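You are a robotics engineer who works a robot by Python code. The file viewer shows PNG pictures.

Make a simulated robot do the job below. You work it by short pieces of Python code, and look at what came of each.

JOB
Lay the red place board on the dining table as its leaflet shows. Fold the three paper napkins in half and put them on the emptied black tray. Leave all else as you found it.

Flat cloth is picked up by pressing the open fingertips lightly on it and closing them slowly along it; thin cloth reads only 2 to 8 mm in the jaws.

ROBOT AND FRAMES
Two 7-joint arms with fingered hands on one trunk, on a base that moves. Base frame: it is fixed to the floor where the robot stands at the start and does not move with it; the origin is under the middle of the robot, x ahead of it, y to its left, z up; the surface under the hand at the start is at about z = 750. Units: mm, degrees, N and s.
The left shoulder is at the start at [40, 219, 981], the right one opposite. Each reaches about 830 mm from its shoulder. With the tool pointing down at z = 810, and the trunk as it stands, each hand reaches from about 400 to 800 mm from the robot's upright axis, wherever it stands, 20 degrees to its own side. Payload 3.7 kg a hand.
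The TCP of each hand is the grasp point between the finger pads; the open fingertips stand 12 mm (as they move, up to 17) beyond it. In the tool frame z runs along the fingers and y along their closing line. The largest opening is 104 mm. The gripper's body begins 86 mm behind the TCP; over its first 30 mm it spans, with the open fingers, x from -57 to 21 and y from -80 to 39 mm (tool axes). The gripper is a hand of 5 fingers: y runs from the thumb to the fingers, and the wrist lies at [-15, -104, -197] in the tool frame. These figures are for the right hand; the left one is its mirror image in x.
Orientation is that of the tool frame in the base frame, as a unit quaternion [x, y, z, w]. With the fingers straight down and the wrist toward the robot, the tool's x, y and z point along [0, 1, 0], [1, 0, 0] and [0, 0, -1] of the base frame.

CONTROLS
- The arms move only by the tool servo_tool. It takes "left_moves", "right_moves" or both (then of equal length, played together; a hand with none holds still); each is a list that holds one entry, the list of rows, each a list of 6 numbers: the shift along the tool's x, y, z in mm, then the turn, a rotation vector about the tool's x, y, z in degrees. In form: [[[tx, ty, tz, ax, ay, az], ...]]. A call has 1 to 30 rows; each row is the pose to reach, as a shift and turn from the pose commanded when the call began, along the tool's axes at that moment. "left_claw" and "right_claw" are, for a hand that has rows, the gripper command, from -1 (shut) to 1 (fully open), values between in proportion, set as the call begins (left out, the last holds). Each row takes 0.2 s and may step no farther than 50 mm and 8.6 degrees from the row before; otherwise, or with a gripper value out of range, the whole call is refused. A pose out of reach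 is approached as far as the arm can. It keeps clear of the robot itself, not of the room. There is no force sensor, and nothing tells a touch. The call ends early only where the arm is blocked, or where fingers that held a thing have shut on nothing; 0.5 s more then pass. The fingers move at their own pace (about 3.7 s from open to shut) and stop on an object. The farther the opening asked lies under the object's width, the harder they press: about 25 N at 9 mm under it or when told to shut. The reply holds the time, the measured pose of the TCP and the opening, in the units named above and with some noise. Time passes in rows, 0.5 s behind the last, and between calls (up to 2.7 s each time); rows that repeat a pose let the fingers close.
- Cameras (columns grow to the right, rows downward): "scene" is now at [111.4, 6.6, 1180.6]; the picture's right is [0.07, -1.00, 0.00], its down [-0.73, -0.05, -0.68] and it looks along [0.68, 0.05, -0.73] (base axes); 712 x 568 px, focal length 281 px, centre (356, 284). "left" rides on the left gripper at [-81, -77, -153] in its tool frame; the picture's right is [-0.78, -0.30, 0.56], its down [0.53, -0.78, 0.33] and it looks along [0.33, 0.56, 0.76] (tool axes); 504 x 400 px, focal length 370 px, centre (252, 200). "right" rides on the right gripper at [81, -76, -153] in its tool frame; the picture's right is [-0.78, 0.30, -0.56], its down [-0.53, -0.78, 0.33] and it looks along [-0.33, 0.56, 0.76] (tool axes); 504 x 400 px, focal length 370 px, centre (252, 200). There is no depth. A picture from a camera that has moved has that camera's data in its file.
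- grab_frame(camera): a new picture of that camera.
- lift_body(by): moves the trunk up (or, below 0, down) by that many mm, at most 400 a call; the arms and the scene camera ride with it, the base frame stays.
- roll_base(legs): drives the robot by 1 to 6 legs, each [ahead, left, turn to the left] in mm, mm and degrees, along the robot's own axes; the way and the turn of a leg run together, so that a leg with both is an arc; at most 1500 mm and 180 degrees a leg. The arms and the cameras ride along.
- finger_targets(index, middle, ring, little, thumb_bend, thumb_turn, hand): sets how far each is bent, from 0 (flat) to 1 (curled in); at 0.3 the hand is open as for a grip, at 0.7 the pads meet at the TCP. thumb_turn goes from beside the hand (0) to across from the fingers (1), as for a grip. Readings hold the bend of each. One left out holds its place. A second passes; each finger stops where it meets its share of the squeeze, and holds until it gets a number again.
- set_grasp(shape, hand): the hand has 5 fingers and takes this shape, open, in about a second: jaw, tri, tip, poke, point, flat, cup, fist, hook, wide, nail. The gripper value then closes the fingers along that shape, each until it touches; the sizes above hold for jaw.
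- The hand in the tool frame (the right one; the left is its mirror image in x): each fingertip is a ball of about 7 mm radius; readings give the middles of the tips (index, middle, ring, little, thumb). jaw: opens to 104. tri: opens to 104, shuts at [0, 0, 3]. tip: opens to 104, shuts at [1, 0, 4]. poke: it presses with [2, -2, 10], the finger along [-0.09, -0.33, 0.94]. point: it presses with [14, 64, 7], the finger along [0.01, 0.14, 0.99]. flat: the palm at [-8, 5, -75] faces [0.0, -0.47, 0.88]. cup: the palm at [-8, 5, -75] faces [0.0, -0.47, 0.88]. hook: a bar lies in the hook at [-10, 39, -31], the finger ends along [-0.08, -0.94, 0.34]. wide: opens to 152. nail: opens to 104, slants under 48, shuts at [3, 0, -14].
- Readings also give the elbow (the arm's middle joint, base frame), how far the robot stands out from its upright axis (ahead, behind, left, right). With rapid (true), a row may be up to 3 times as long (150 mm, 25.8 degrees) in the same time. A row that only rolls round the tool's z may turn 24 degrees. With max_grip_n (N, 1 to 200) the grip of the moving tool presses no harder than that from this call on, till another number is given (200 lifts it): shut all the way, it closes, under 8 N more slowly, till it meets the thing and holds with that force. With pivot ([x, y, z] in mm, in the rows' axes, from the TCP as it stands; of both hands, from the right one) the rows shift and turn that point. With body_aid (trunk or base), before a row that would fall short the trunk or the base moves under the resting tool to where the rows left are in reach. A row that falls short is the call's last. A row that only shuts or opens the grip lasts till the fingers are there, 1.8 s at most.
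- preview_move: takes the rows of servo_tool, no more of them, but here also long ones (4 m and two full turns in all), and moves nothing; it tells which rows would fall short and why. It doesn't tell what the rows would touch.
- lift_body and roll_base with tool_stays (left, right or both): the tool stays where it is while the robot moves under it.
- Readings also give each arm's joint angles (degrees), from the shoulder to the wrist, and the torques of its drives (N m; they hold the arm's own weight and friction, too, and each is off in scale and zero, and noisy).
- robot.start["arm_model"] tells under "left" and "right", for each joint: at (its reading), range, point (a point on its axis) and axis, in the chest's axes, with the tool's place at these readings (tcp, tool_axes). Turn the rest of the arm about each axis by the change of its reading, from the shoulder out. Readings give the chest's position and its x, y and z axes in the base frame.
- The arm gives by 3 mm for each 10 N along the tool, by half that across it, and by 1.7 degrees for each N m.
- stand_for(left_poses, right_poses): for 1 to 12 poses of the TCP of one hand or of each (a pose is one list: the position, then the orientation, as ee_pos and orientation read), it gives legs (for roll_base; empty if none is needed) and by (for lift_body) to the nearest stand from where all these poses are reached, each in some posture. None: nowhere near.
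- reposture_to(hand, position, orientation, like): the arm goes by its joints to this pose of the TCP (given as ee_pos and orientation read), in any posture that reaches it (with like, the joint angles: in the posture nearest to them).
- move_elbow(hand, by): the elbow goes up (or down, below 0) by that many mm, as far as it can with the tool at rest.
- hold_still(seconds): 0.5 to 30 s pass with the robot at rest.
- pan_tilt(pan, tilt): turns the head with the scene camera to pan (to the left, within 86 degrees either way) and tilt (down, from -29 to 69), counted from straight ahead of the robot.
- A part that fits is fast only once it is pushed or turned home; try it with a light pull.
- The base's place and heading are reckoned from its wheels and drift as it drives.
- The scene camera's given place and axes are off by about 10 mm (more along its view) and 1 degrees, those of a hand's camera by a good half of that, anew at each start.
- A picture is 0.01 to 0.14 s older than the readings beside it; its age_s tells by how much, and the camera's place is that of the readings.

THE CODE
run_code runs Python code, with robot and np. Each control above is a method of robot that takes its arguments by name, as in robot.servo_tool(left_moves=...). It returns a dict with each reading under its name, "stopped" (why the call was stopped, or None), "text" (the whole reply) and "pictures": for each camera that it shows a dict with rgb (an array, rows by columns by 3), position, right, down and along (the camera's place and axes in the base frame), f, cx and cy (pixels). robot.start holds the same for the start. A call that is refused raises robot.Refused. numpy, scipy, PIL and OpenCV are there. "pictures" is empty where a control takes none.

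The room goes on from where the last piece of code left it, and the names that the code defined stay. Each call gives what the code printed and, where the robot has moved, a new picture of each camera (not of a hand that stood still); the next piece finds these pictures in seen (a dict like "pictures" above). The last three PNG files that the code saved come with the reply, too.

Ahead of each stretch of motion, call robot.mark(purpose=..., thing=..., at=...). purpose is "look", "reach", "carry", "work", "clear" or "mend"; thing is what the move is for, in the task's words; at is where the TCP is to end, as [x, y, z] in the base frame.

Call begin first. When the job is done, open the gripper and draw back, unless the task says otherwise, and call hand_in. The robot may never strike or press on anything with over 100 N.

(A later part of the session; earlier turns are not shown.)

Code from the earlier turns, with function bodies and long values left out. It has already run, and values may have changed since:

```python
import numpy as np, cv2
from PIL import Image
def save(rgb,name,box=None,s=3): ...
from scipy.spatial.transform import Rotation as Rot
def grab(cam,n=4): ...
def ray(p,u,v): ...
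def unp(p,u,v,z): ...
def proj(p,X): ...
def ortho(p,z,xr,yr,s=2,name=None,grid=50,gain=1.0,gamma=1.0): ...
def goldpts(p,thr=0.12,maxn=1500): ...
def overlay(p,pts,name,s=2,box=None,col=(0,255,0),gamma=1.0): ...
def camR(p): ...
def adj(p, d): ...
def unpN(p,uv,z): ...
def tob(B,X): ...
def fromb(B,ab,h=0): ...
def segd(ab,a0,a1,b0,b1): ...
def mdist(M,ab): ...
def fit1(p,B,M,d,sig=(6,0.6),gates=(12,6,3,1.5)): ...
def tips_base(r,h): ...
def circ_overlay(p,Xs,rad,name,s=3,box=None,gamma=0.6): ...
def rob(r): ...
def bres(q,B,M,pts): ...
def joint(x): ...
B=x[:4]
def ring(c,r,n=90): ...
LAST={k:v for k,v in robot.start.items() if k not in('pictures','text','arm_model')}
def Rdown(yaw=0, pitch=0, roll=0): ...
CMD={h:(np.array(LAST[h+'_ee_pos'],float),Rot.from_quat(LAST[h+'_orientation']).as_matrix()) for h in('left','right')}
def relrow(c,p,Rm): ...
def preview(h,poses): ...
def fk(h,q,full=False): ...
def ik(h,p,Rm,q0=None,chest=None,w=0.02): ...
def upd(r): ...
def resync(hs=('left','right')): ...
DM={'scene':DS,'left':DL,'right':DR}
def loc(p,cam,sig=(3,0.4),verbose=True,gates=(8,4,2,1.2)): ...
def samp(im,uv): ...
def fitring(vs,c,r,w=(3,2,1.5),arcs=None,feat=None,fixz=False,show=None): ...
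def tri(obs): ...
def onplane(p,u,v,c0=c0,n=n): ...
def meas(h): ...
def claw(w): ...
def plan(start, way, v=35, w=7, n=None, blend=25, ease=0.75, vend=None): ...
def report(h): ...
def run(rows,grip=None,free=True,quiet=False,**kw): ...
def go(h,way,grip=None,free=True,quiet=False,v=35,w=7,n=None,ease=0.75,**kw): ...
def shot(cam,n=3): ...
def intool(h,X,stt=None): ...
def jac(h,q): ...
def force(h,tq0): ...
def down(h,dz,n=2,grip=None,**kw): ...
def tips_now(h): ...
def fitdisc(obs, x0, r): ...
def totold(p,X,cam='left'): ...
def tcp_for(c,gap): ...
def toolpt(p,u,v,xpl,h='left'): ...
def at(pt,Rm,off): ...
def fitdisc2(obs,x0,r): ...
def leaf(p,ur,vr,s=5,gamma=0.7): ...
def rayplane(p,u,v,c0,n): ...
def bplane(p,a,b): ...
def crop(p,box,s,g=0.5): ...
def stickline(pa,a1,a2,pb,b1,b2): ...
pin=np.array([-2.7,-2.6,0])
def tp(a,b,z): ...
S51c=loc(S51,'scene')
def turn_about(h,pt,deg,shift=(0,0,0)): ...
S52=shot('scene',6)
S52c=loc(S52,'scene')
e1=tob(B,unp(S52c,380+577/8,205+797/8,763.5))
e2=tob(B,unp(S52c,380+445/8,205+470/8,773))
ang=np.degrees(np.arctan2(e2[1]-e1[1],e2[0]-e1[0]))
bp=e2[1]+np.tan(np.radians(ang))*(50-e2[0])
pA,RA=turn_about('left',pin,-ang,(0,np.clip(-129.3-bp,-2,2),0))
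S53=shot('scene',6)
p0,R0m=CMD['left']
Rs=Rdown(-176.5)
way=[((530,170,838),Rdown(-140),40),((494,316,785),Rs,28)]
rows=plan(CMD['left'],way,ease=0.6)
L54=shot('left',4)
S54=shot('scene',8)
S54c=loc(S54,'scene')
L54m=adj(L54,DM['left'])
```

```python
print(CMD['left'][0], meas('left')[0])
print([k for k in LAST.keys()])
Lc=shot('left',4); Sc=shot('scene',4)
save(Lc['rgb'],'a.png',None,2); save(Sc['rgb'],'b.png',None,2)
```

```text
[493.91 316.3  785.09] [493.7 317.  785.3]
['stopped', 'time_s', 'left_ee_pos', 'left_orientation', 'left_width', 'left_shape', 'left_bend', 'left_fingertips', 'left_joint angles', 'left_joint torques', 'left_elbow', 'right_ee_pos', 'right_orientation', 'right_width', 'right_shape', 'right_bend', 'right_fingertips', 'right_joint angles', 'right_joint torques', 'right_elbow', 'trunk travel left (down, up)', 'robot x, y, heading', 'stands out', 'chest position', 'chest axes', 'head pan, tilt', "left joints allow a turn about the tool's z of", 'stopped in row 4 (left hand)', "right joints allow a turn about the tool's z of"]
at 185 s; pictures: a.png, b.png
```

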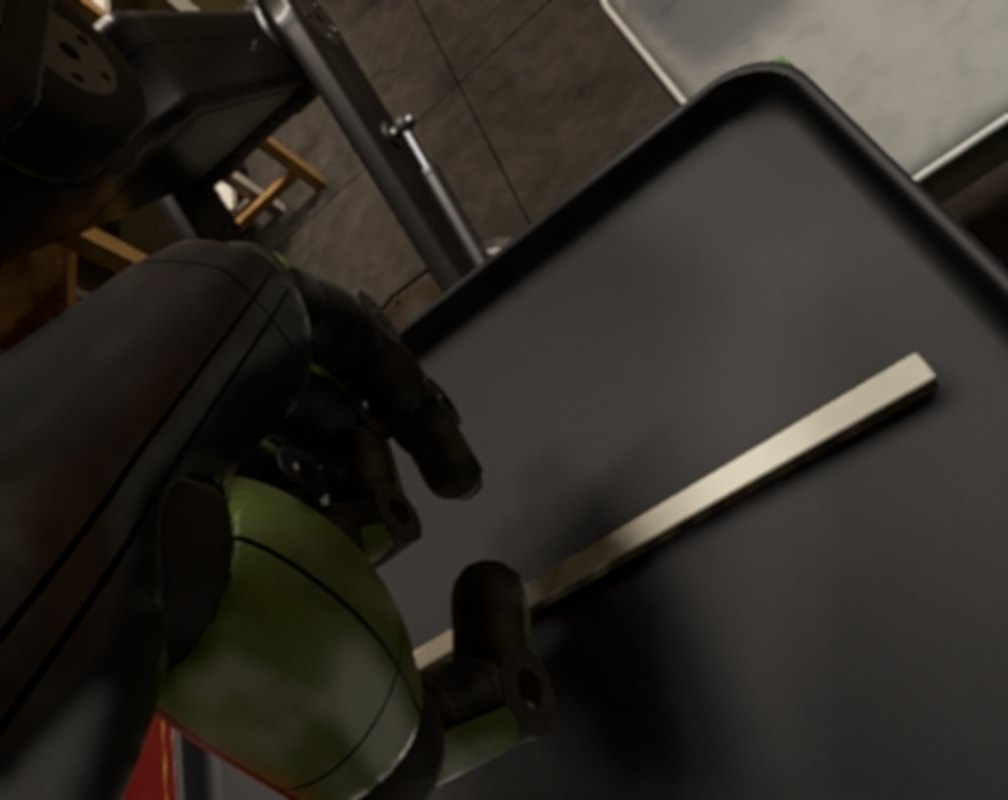

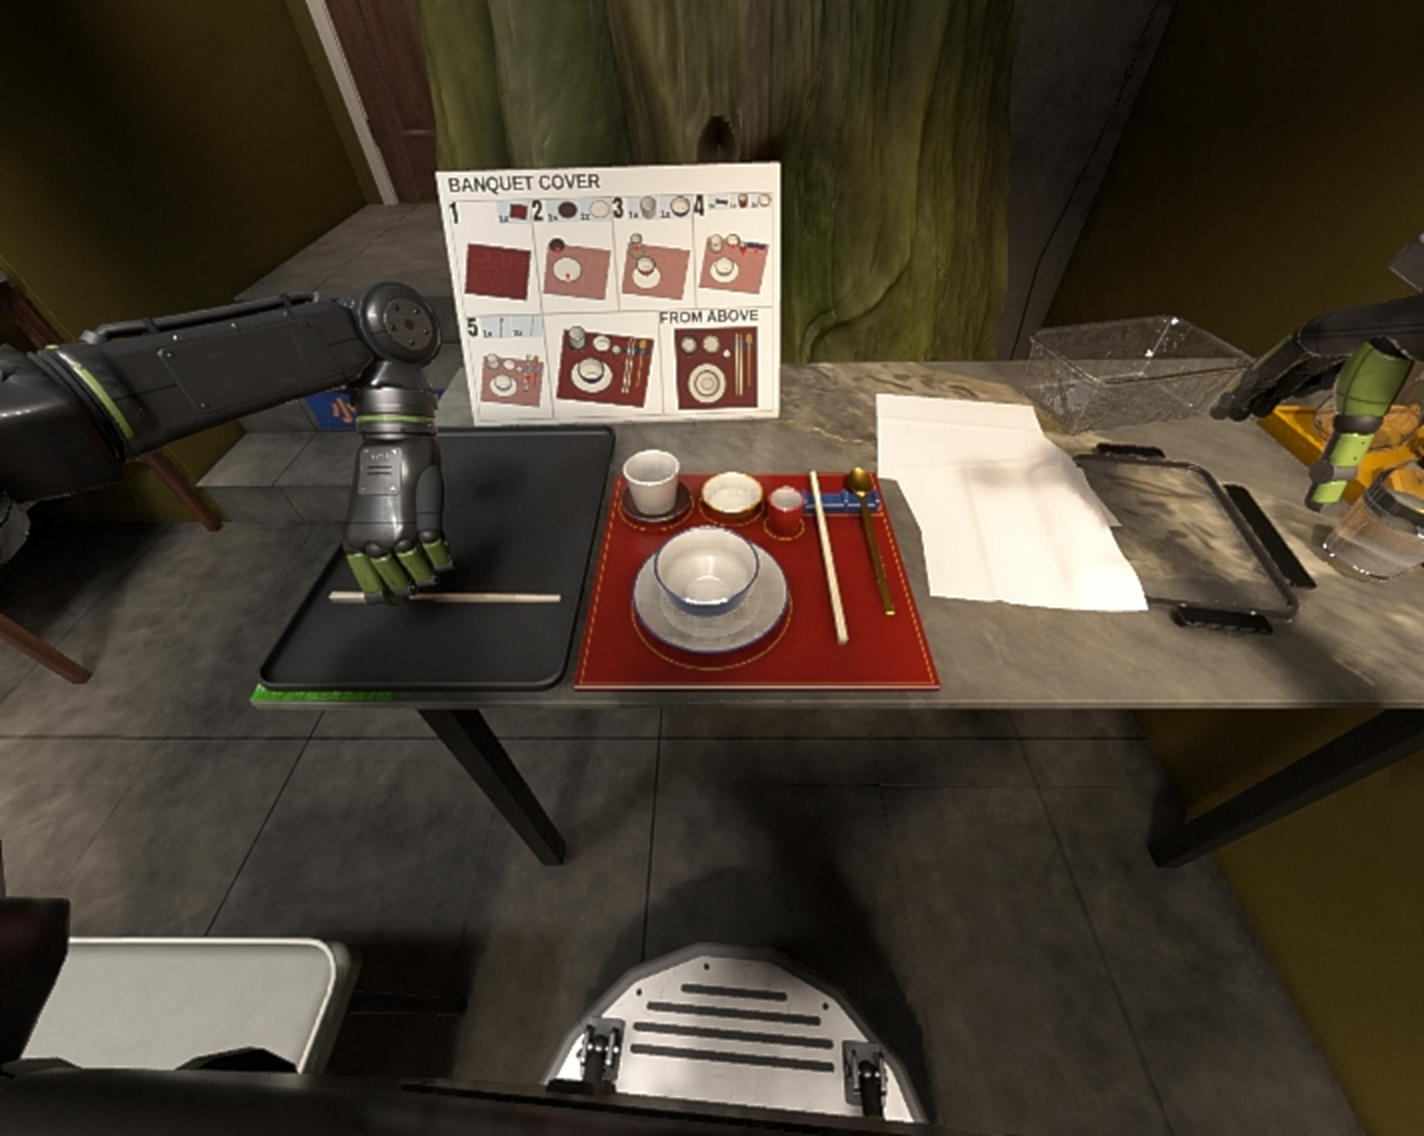

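```python
print(tips_base(LAST,'left'))
print(LAST['left_fingertips'], LAST['left_joint angles'], LAST['left_width'])
print(Rs)
```

```text
[[477.24359903 319.16549948 798.89255233]
 [498.45840941 307.80021667 832.72659092]
 [502.75984317 292.75194657 840.86951634]
 [503.6998363  282.00551139 846.7999922 ]
 [508.50013752 320.82870349 800.69048274]]
[[-3.1, 16.3, -13.6], [9.6, -4.2, -47.4], [24.9, -7.6, -55.5], [35.7, -7.9, -61.4], [-2.9, -15.0, -15.4]] [101.9, 44.2, -109.9, 74.4, 121.3, -112.8, -146.3] 17.6
[[ 0.06104854 -0.9981348   0.        ]
 [-0.9981348  -0.06104854  0.        ]
 [ 0.          0.         -1.        ]]
at 185 s; pictures: none, as the robot has not moved
```

```python
robot.mark(purpose='reach',thing='chopstick',at=[496.7,317,747.5])
tq0=list(LAST['left_joint torques'])
r=go('left',[(np.array([496.7,317,765.]),Rs,14),(np.array([496.7,317,747.7]),Rs,7)],free=False,ease=0.5)
print(force('left',tq0).round(1),LAST['left_fingertips'],LAST['left_width'])
Lc=shot('left',3); save(255*(np.clip(Lc['rgb'],0,255)/255)**0.6,'a.png',None,2)
```

```text
left pos [497.1 317.1 747.9] err [0.4 0.1 0.2] [-0.   0.2 -0. ] w 17.6 bend [0.73, 0.93, 0.95, 0.96, 0.5, 1.0]
   q [97.3, 43.4, -109.7, 72.7, 118.8, -109.5, -147.9] tq [16.3, -1.2, 4.84, -1.58, 0.29, -0.57, 0.14]
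[ 0.1 -0.1  0.4] [[-3.1, 16.3, -13.6], [9.6, -4.2, -47.4], [24.9, -7.6, -55.5], [35.7, -7.9, -61.4], [-2.9, -15.0, -15.4]] 17.6
at 187 s; pictures: scene, left, a.png
```

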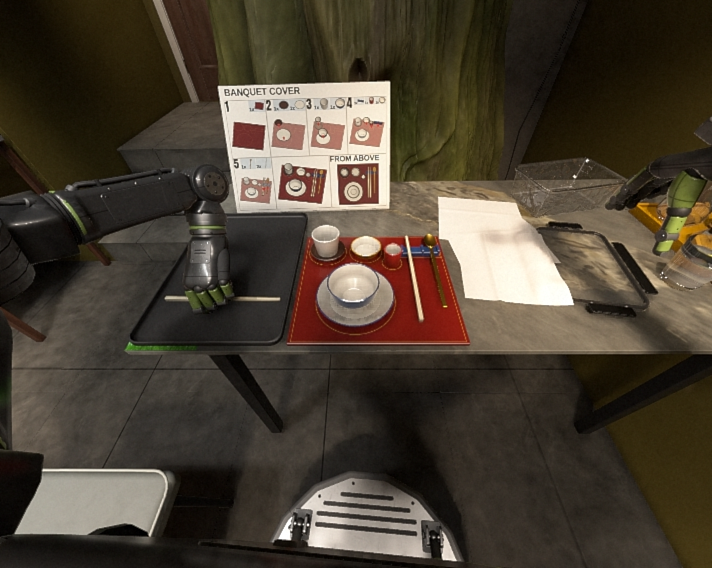

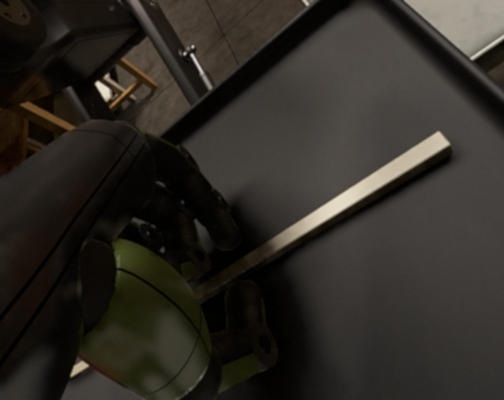

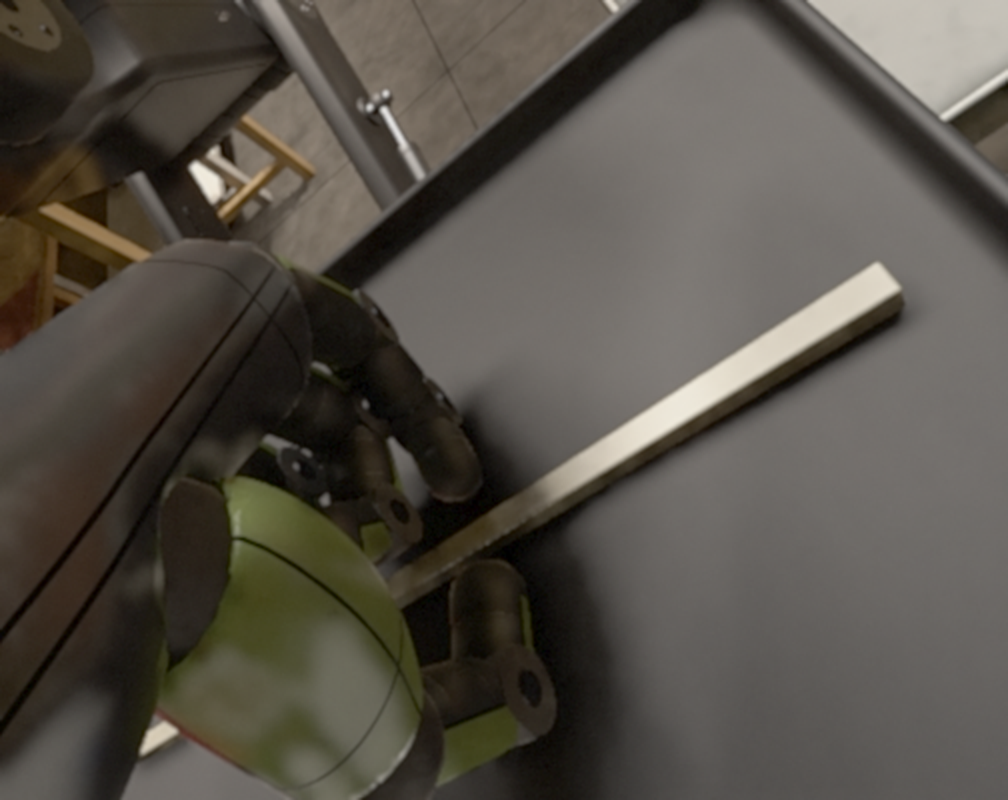

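```python
robot.mark(purpose='reach',thing='chopstick',at=[496.7,317,746])
p0=CMD['left'][0]; tq1=list(LAST['left_joint torques'])
rows=[(p0+[0,0,-1.6],Rs)]*4
r=run({'left':rows},{'left':-1},free=False,max_grip_n=6)
print(force('left',tq0).round(1),LAST['left_fingertips'],LAST['left_width'])
Lc=shot('left',3); save(255*(np.clip(Lc['rgb'],0,255)/255)**0.6,'a.png',None,2)
```

```text
left pos [496.7 317.  746.8] err [0.  0.  0.7] [-0.   0.2 -0. ] w 5.1 bend [0.76, 0.94, 0.96, 0.97, 0.5, 1.0]
   q [97.2, 43.5, -109.7, 72.8, 118.7, -109.4, -147.9] tq [15.25, -0.88, 4.3, -1.37, 0.13, -0.27, 0.21]
[-0.  -0.3  3.2] [[-3.5, 6.3, -14.9], [9.1, -4.7, -49.3], [26.1, -6.9, -57.2], [36.3, -8.0, -63.2], [-2.9, -12.0, -15.9]] 5.1
at 188 s; pictures: scene, left, a.png
```

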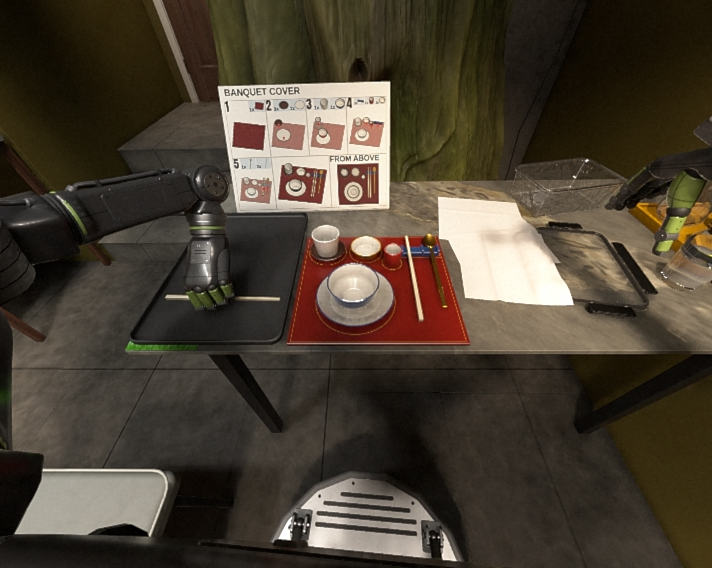

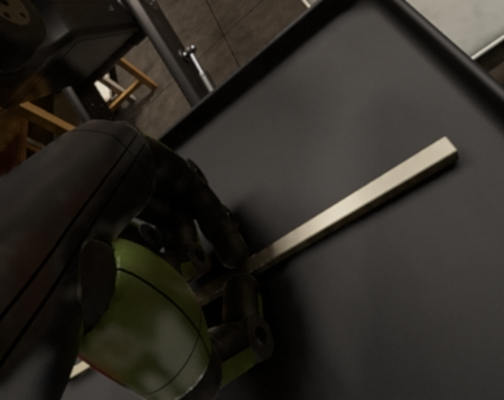

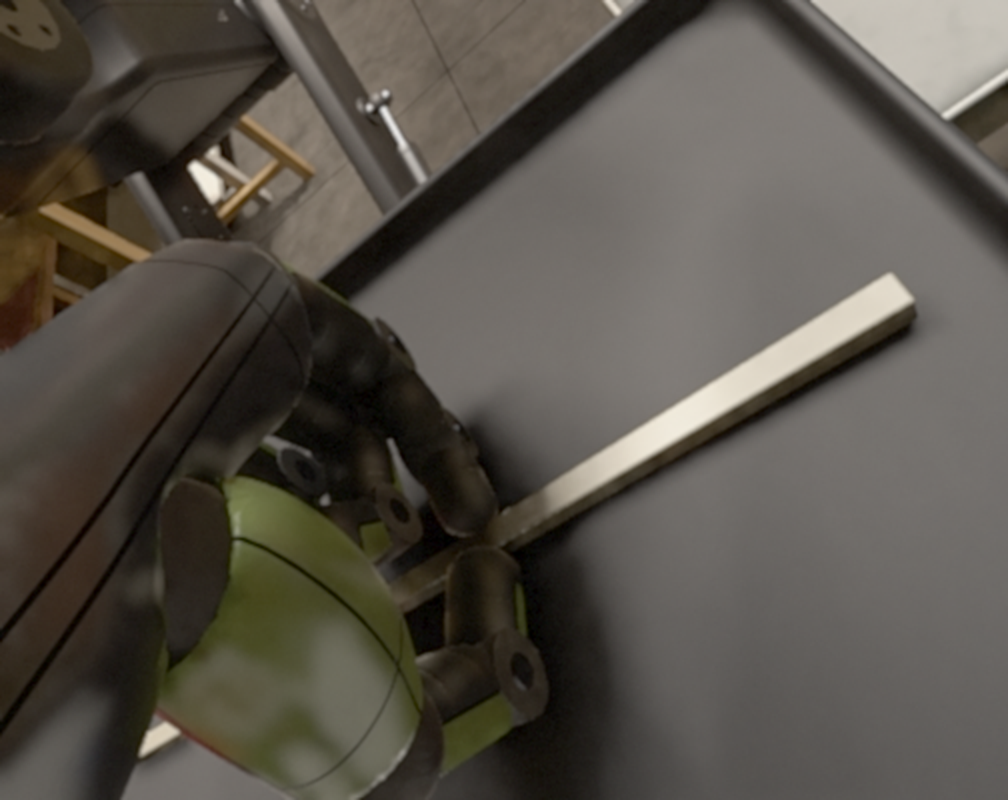

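```python
robot.mark(purpose='carry',thing='chopstick',at=[496.7,317,800])
p0=CMD['left'][0]
rows=[(p0+[0,0,z],Rs) for z in [3,9,17,25,33,43,52]]
r=run({'left':rows})
print(LAST['left_fingertips'],LAST['left_width'])
Lc=shot('left',3); Sc=shot('scene',4); save(255*(np.clip(Lc['rgb'],0,255)/255)**0.6,'a.png',None,2)
save(Sc['rgb'],'b.png',(130,220,330,340),5)
```

```text
left pos [496.2 316.7 798.8] err [-0.5 -0.3  0.7] [ 0.  0. -0.] w 1.6 bend [0.76, 1.0, 1.0, 1.0, 0.5, 1.0]
   q [102.4, 44.0, -108.4, 73.4, 121.3, -114.8, -145.9] tq [16.07, -1.88, 4.99, -1.91, 0.37, -0.65, 0.2]
[[-4.4, 4.6, -13.5], [8.6, -2.3, -59.3], [25.1, -4.3, -64.6], [37.0, -6.5, -69.7], [-2.1, -11.7, -15.7]] 1.6
at 190 s; pictures: scene, left, a.png, b.png
```

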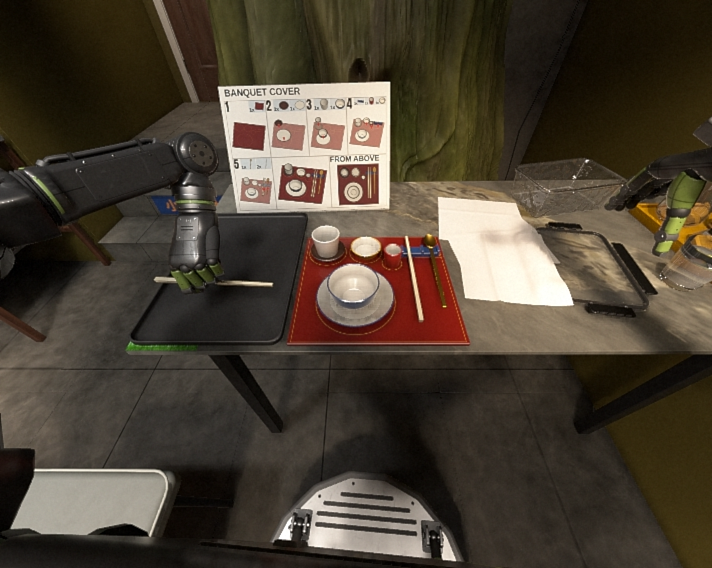

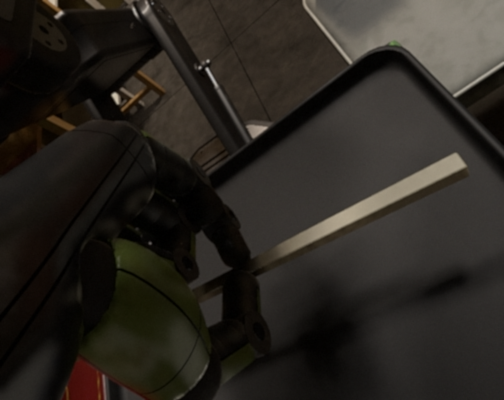

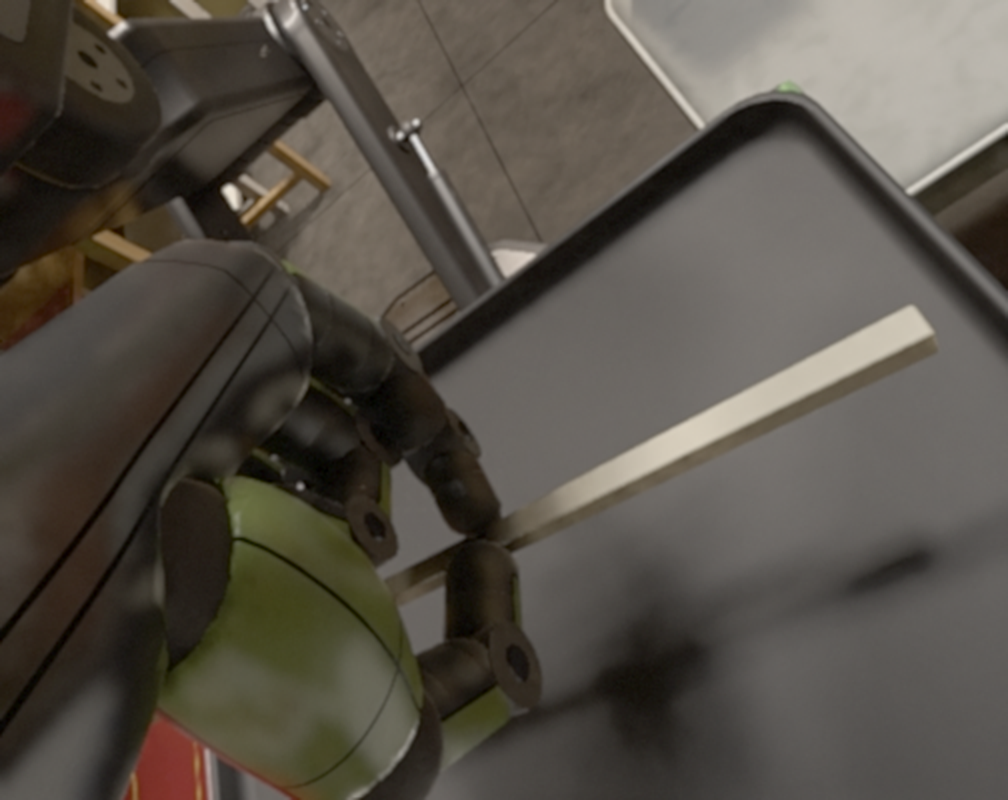

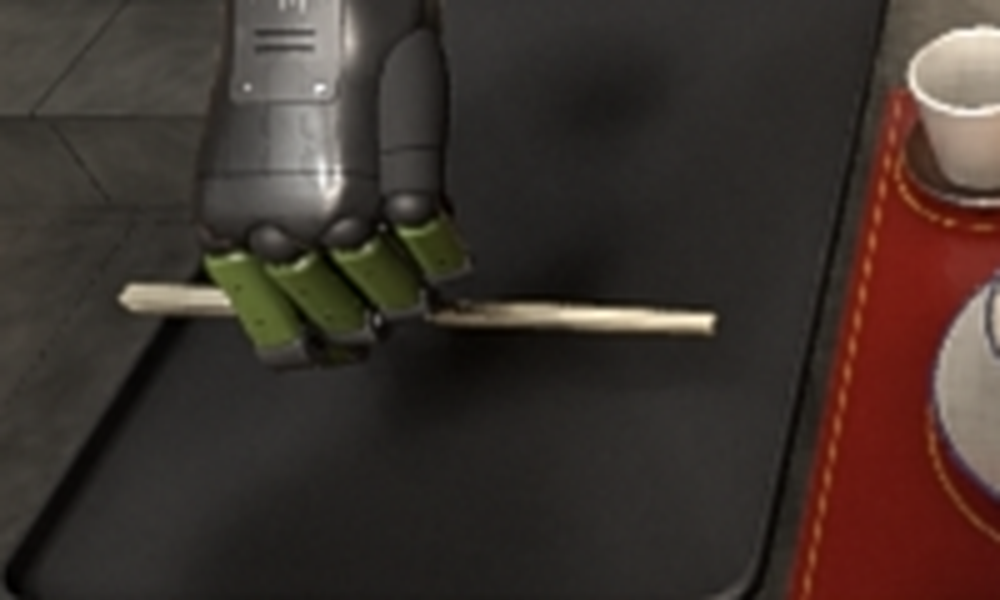

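```python
Sa=adj(Sc,DM['scene']); La=adj(Lc,DM['left'])
E=tri([(Sa,154.4,279.2),(La,462.5,164.5)]); print(E)
try:
    print(intool('left',E[0] if isinstance(E,tuple) else E))
except Exception as e: print(e)
print(DM)
```

```text
(array([498.92950713, 418.87820556, 805.98455818]), [array([-0.4,  0. ]), array([-0.8,  1.7])])
[-101.82315509   -8.93761647   -7.18455818]
{'scene': array([ 2.95631698,  1.55348143, -7.45605915, -0.09334484, -0.79672944,  0.16603702]), 'left': array([ 0. , -2.6,  7.2, -0.1,  0.3,  0. ]), 'right': array([-1.00880383,  2.103639  , -2.70768928, -0.45611332, -0.17530213, -0.34455914])}
at 190 s; pictures: none, as the robot has not moved
```

```python
R2=Rdown(-82.7)
pw=fromb(B,[-3,-95.3]); print(pw)
off=np.array([-3.2,-3.5,0])
tgt=at([pw[0]-4.4,pw[1]+0.8,785],R2,off); print(tgt)
way=[(np.array([505,280,838.]),Rdown(-168)),(np.array([540,60,842.]),Rdown(-112)),(np.array([tgt[0],tgt[1]+10,835.]),R2),(np.array([tgt[0],tgt[1],812.]),R2,22),(tgt,R2,14)]
rows=plan(CMD['left'],way,v=30,w=6.5)
print(len(rows)); preview('left',rows)
```

```text
[568.79471784 -95.41546669 759.61839991]
[568.01350618 -97.68049049 785.        ]
20
at 190 s; pictures: scene
```

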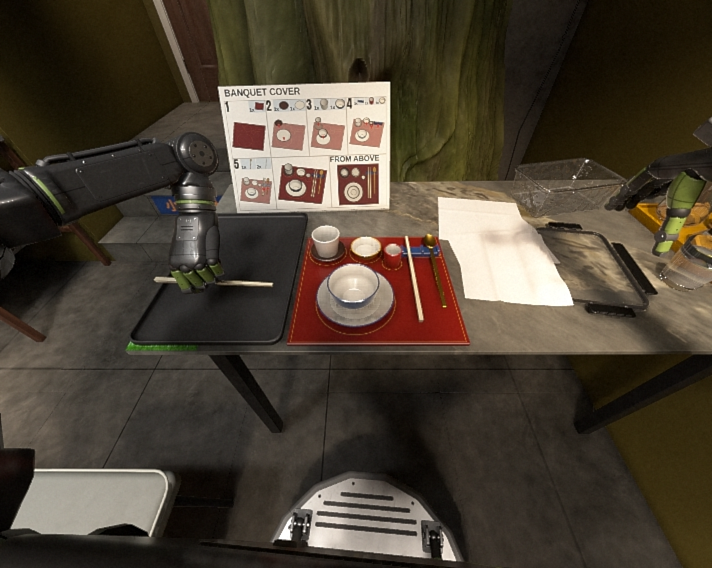

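```python
rr=preview('left',rows); print(rr if isinstance(rr,str) else (rr['text'][:900] if rr else None))
```

```text
every row is in reach
left fingertips at the last pose, as now bent (base frame): [[564.0, -103.0, 798.0], [576.0, -95.0, 844.0], [592.0, -91.0, 850.0], [604.0, -87.0, 855.0], [564.0, -86.0, 799.0]]
at 190 s; pictures: scene
```

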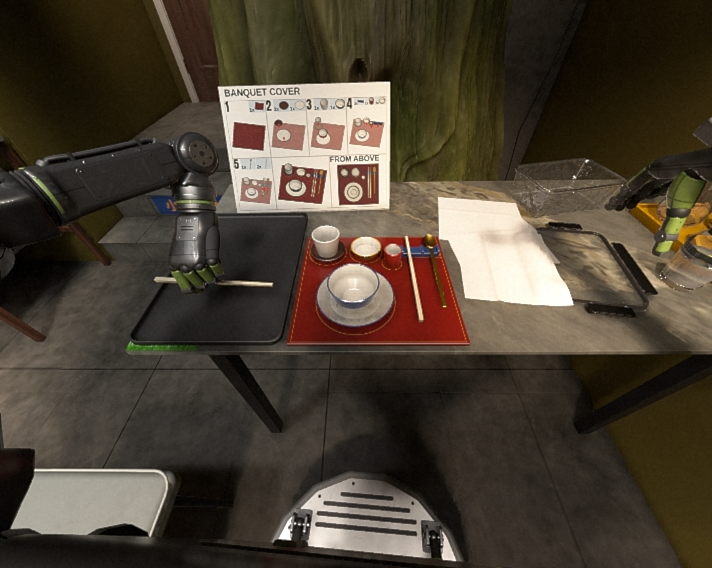

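```python
robot.mark(purpose='carry',thing='chopstick',at=[float(tgt[0]),float(tgt[1]),767])
r=run({'left':rows})
print(LAST['left_fingertips'],LAST['left_width'])
Lc=shot('left',4); Sc=shot('scene',6); save(255*(np.clip(Lc['rgb'],0,255)/255)**0.6,'a.png',None,2)
save(Sc['rgb'],'b.png',(360,200,480,350),7)
```

```text
left pos [567.6 -98.2 784.5] err [-0.4 -0.5 -0.5] [ 0.1 -0.2 -0.3] w 1.2 bend [0.76, 1.0, 1.0, 1.0, 0.5, 1.0]
   q [104.9, 7.4, -114.1, 72.1, 133.2, -41.9, -36.5] tq [19.2, 1.55, 6.15, -2.78, 0.27, 0.68, 0.19]
[[-4.4, 4.6, -13.5], [9.0, -3.8, -59.0], [25.1, -4.3, -64.6], [37.0, -6.5, -69.7], [-3.2, -11.8, -14.5]] 1.2
at 194 s; pictures: scene, left, a.png, b.png
```

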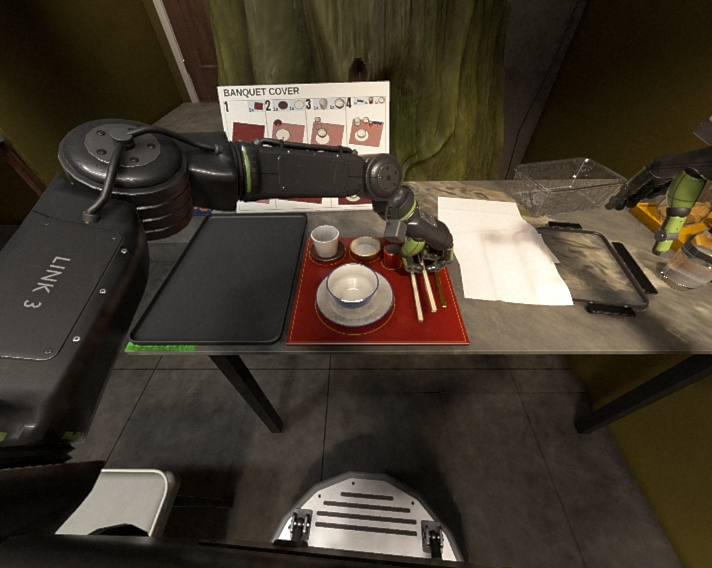

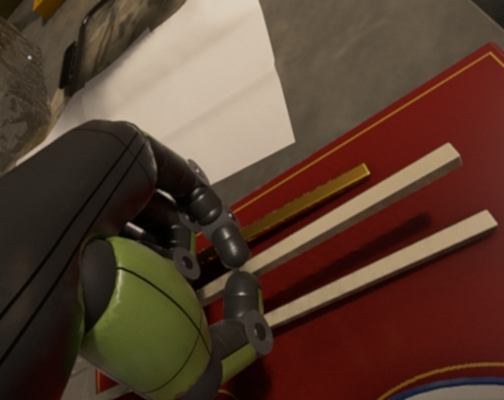

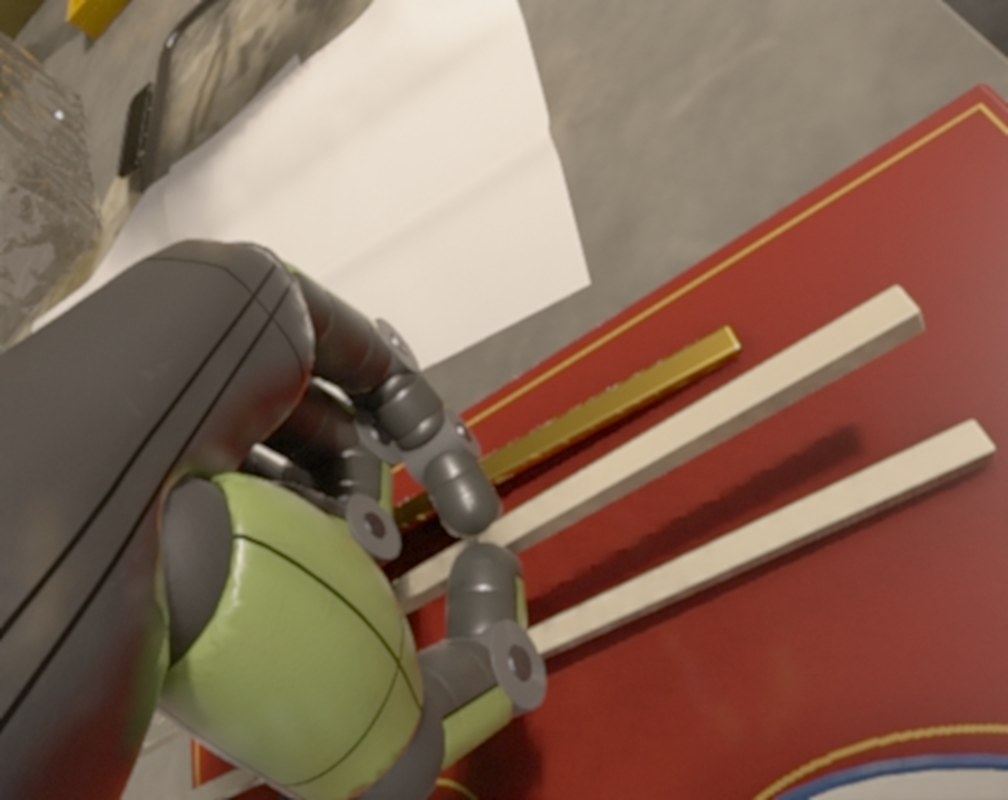

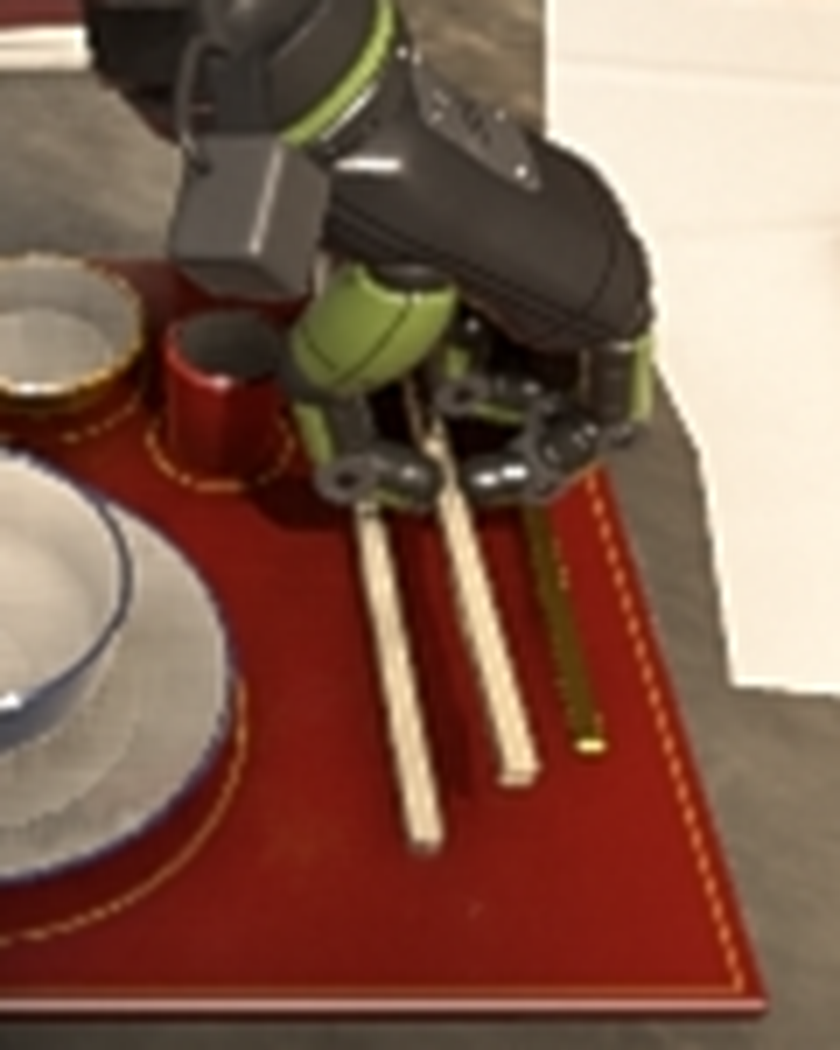

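```python
Sw=loc(Sc,'scene'); Lw=loc(Lc,'left')
def sp(x,y): return (360+x/7,200+y/7)
# held stick centre line
E,d,ang=stickline(Lw,(909/2,309/2),(510/2,528/2),Sw,sp(519,772),sp(452,500))
print(E,d,ang, tob(B,E), 'heading',np.degrees(np.arctan2(d[1],d[0])),'tilt',np.degrees(np.arcsin(d[2])))
for s in [0,100,195,230]: print(s,tob(B,E+s*d),(E+s*d)[2])
print(tri([(Sw,*sp(519,772)),(Lw,909/2,309/2)]))
E1,d1,ang=stickline(Lw,(985/2,440/2),(545/2,638/2),Sw,sp(424,843),sp(370,520))
print('first',tob(B,E1),E1[2],d1,tob(B,E1+195*d1),(E1+195*d1)[2])
print(totold(Lc,E+100*d), E+100*d, meas('left')[0])
```

```text
scene 321 0.34 [ 0.39 -0.76  0.31 -0.05 -0.03  0.1 ]
left 519 0.08 [-4.07  1.1   1.89  0.17 -0.09 -0.04]
[ 470.03362538 -105.59153379  795.83453033] [0.99299538 0.10299241 0.05790282] 7.0586485621181065 [-102.23436118  -98.43803849] heading 5.921483473192355 tilt 3.3194440312786053
0 [-102.23436118  -98.43803849] 795.8345303299511
100 [ -2.45416762 -95.21536808] 801.6248126578479
195 [ 92.33701626 -92.1538312 ] 807.1255808693497
230 [127.260084   -91.02589655] 809.1521796841135
(array([ 469.75116997, -106.69333182,  793.18975307]), [array([ 0.1, -0. ]), array([0.3, 0.4])])
first [-101.43274627  -76.04318837] 780.3672238015829 [ 0.9977613   0.04552238 -0.04899073] [ 93.26993325 -81.00333952] 770.8140313415004
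[564.82055954 -93.94705568 800.94290426] [569.33316346 -95.29229258 801.62481266] [567.6 -98.2 784.5]
at 194 s; pictures: none, as the robot has not moved
```

```python
pc,Rc=CMD['left']
offp=np.array([-3.8,-3.6,-10.8])
pin=pc+Rc@offp; print('pinch told',pin)
woff=(E+100*d)-totold(Lc,E+100*d); print(woff, 'pinch board',tob(B,pin+woff),(pin+woff)[2])
th=np.radians(4.1); f=np.array([np.cos(th),np.sin(th),0]); l=np.array([-np.sin(th),np.cos(th),0])
dR=(Rot.from_rotvec(np.radians(-4.7)*l)*Rot.from_rotvec(np.radians(6)*f)*Rot.from_rotvec([0,0,np.radians(-2.5)])).as_matrix()
R3=dR@Rc
pw=fromb(B,[-3,-95.5]); ptold=np.array([pw[0],pw[1],775.5])-woff
t3=at(ptold,R3,offp); print(t3)
rows=plan(CMD['left'],[(t3+[0,0,7],R3,8),(t3,R3,4)],w=3,ease=0.5); print(len(rows),preview('left',rows))
```

```text
pinch told [563.65775819 -94.74873357 795.64812084]
[ 4.51260392 -1.3452369   0.68190839] pinch board [ -3.6709558 -95.9324601] 796.3300292318248
[569.20234361 -96.32957707 764.06040188]
6 every row is in reach
left fingertips at the last pose, as now bent (base frame): [[565.0, -103.0, 777.0], [573.0, -99.0, 823.0], [589.0, -97.0, 831.0], [600.0, -95.0, 837.0], [564.0, -86.0, 779.0]]
at 194 s; pictures: scene
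```

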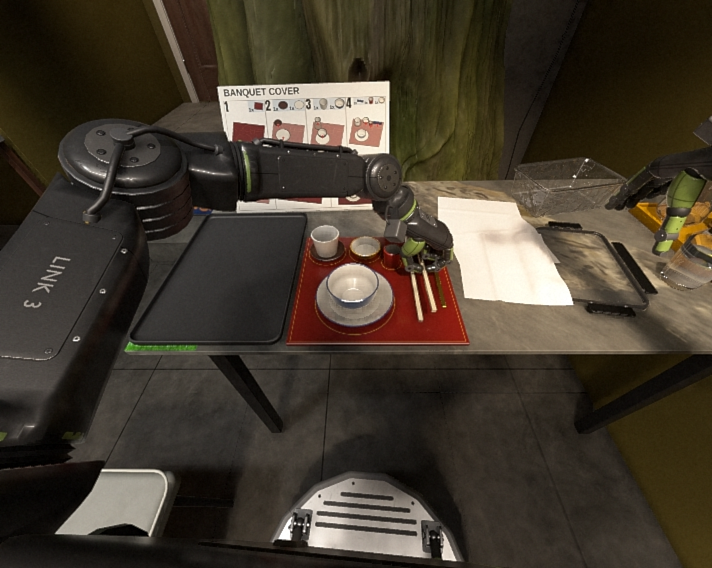

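```python
robot.mark(purpose='carry',thing='chopstick',at=[float(x) for x in t3])
tq0=list(LAST['left_joint torques'])
r=run({'left':rows},free=False)
print(LAST['left_fingertips'],LAST['left_width'],force('left',tq0).round(1))
Lc=shot('left',4); Sc=shot('scene',6); save(255*(np.clip(Lc['rgb'],0,255)/255)**0.6,'a.png',None,2)
save(Sc['rgb'],'b.png',(360,200,480,350),7)
```

```text
left pos [569.5 -96.2 763.2] err [ 0.3  0.1 -0.9] [ 0.   0.2 -0. ] w 0.0 bend [0.78, 1.0, 1.0, 1.0, 0.5, 1.0]
   q [105.9, 3.7, -117.8, 71.6, 128.5, -41.7, -34.7] tq [18.51, 1.19, 5.49, -3.55, 0.15, 0.54, 0.12]
[[-4.6, 2.5, -16.9], [9.0, -3.8, -59.0], [25.1, -4.3, -64.6], [37.0, -6.5, -69.7], [-2.4, -12.2, -13.3]] 0.0 [-0.5 -0.6  1.1]
at 196 s; pictures: scene, left, a.png, b.png
```

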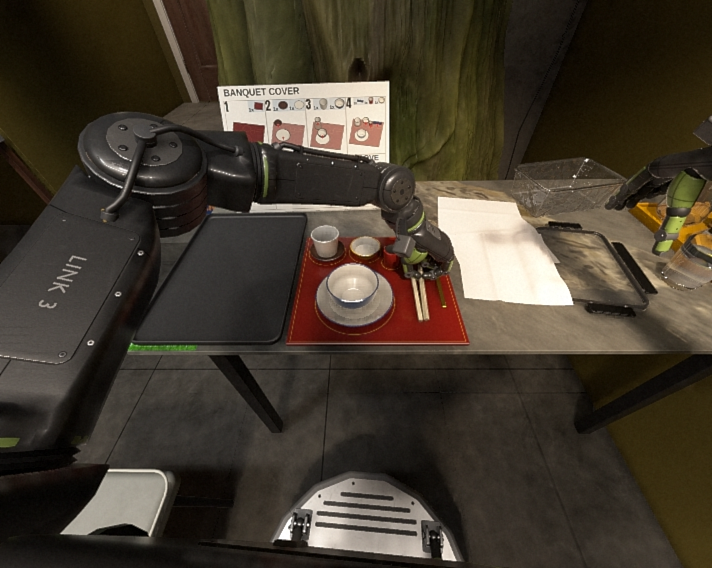

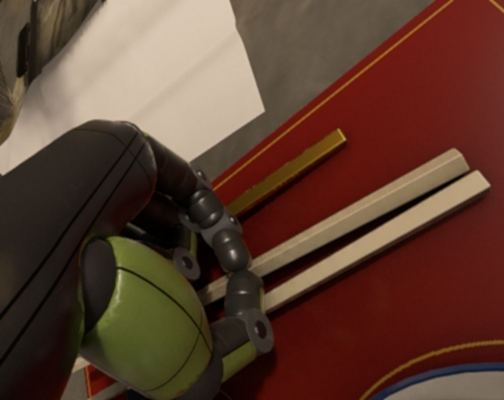

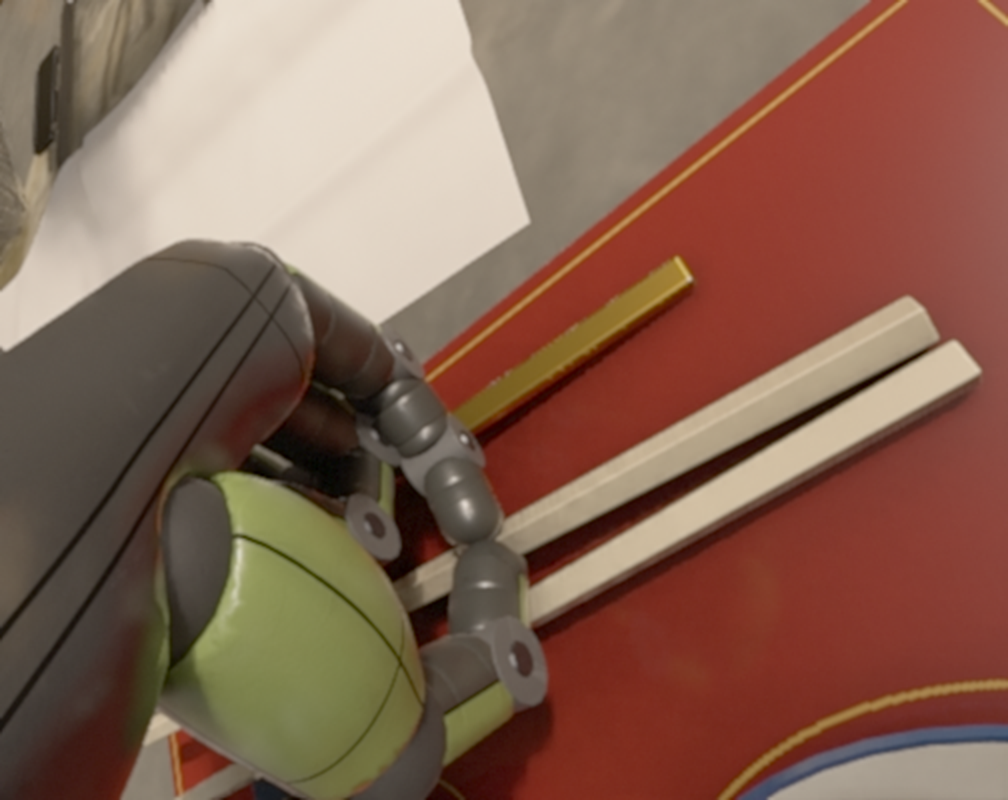

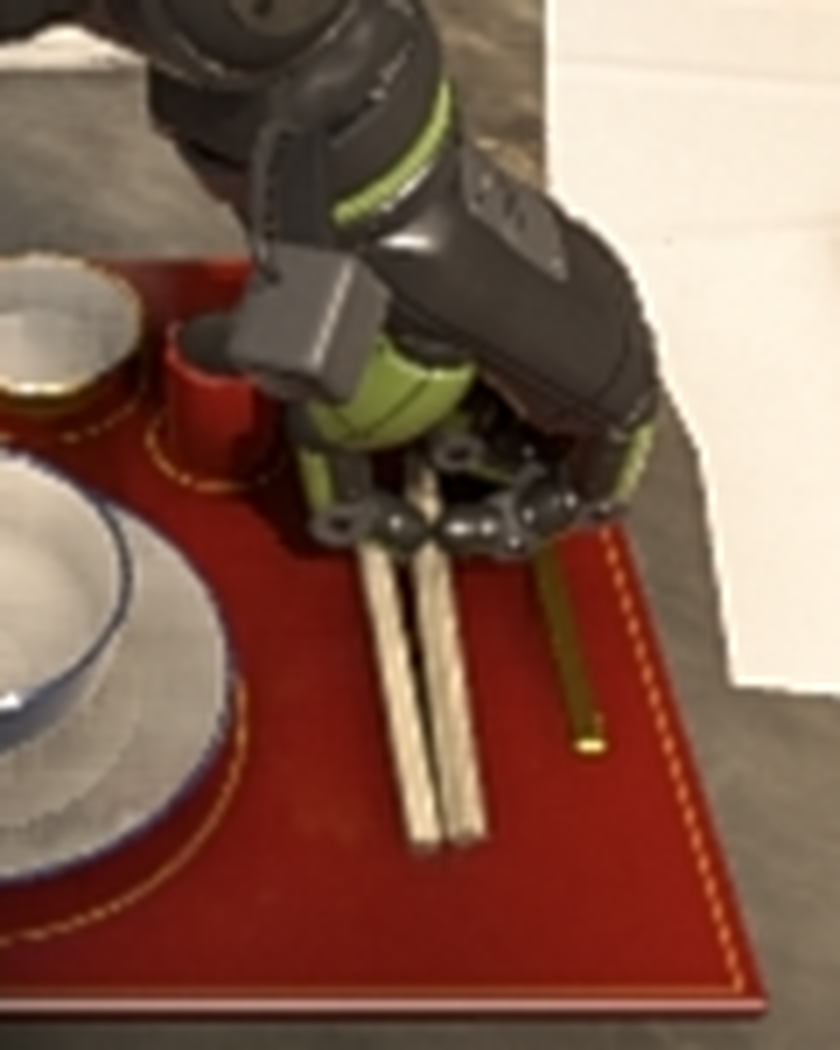

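```python
Sw=loc(Sc,'scene'); Lw=loc(Lc,'left')
X,res=tri([(Sw,*sp(467,835)),(Lw,924/2,320/2)]); print('end',tob(B,X),X[2],res)
X,res=tri([(Sw,*sp(424,843)),(Lw,967/2,360/2)]); print('end first',tob(B,X),X[2],res)
for z in [769,772,775,778]:
    print(z,'near pinch',tob(B,unp(Lw,515/2,535/2,z)),'scene',tob(B,unp(Sw,*sp(435,570),z)),'tipward',tob(B,unp(Lw,155/2,728/2,z+8)))
print('first tipward',tob(B,unp(Lw,215/2,790/2,776)))
Image.fromarray(crop(Lc,(40,300,220,400),6,0.6)).save('a.png')
```

```text
scene 323 0.33 [ 0.57 -0.84  0.28 -0.06 -0.06  0.04]
left 549 0.06 [-4.22  1.02  1.43  0.04 -0.03 -0.01]
end [-101.72916515  -91.15065366] 765.3843856831962 [array([-0.1,  0. ]), array([-0.3, -0.3])]
end first [-103.15760262  -80.69009108] 764.0879659058819 [array([ 0.3, -0. ]), array([1. , 1.3])]
769 near pinch [ -8.08493931 -96.60380988] scene [-10.4664819  -96.38573191] tipward [ 127.81516013 -102.80325996]
772 near pinch [ -9.84091705 -95.48689537] scene [-13.29020119 -95.48459096] tipward [ 122.92556334 -101.48176832]
775 near pinch [-11.59689478 -94.36998086] scene [-16.11392049 -94.58345001] tipward [ 118.03596655 -100.16027667]
778 near pinch [-13.35287252 -93.25306635] scene [-18.93763978 -93.68230906] tipward [113.14636977 -98.83878503]
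first tipward [105.47712619 -78.07912062]
at 196 s; pictures: a.png
```

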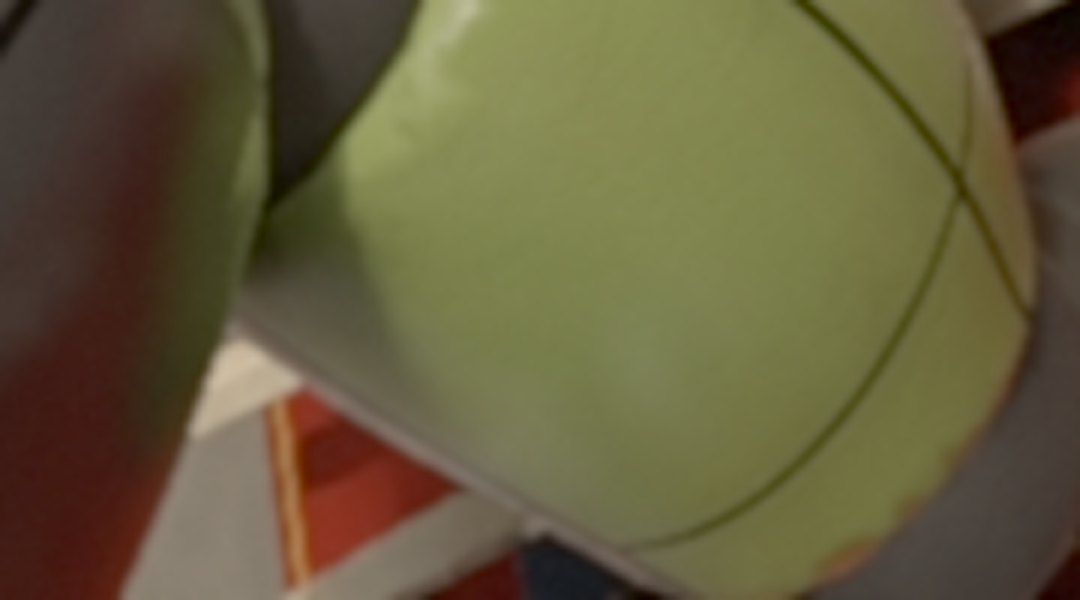

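```python
pc,Rc=CMD['left']; pin=pc+Rc@offp
R4=Rot.from_rotvec([0,0,np.radians(1.8)]).as_matrix()@Rc
t4=at(pin+[0,0,0.3],R4,offp)
r=run({'left':[(t4,R4)]},free=False)
robot.mark(purpose='clear',thing='chopstick',at=[float(t4[0]),float(t4[1]),815])
rows=[(t4,R4)]*3+[(t4+[0,0,z],R4) for z in [2,7,16,30,44,52]]
r=run({'left':rows},{'left':claw(15)},max_grip_n=200)
print(LAST['left_fingertips'],LAST['left_width'])
Lc=shot('left',4); Sc=shot('scene',6); save(255*(np.clip(Lc['rgb'],0,255)/255)**0.6,'a.png',None,2)
save(Sc['rgb'],'b.png',(360,200,480,350),7)
```

```text
left pos [569.6 -96.  764.3] err [ 0.3  0.2 -0.1] [0.2 0.2 0. ] w 0.0 bend [0.77, 1.0, 1.0, 1.0, 0.5, 1.0]
   q [106.7, 3.5, -118.6, 72.3, 128.1, -40.7, -32.0] tq [18.65, 1.47, 5.29, -2.61, 0.06, 0.73, 0.19]
left pos [568.6 -96.5 816. ] err [-0.7 -0.3 -0.4] [0.2 0.2 0. ] w 14.4 bend [0.73, 0.93, 0.95, 0.96, 0.5, 1.0]
   q [110.7, 4.5, -114.6, 71.9, 129.0, -46.7, -30.9] tq [18.28, 1.85, 5.5, -3.72, 0.17, 0.58, 0.15]
[[-2.6, 14.9, -12.9], [9.3, -3.5, -47.7], [25.1, -6.7, -55.4], [36.0, -8.5, -62.0], [-2.1, -15.8, -14.7]] 14.4
at 199 s; pictures: scene, left, a.png, b.png
```

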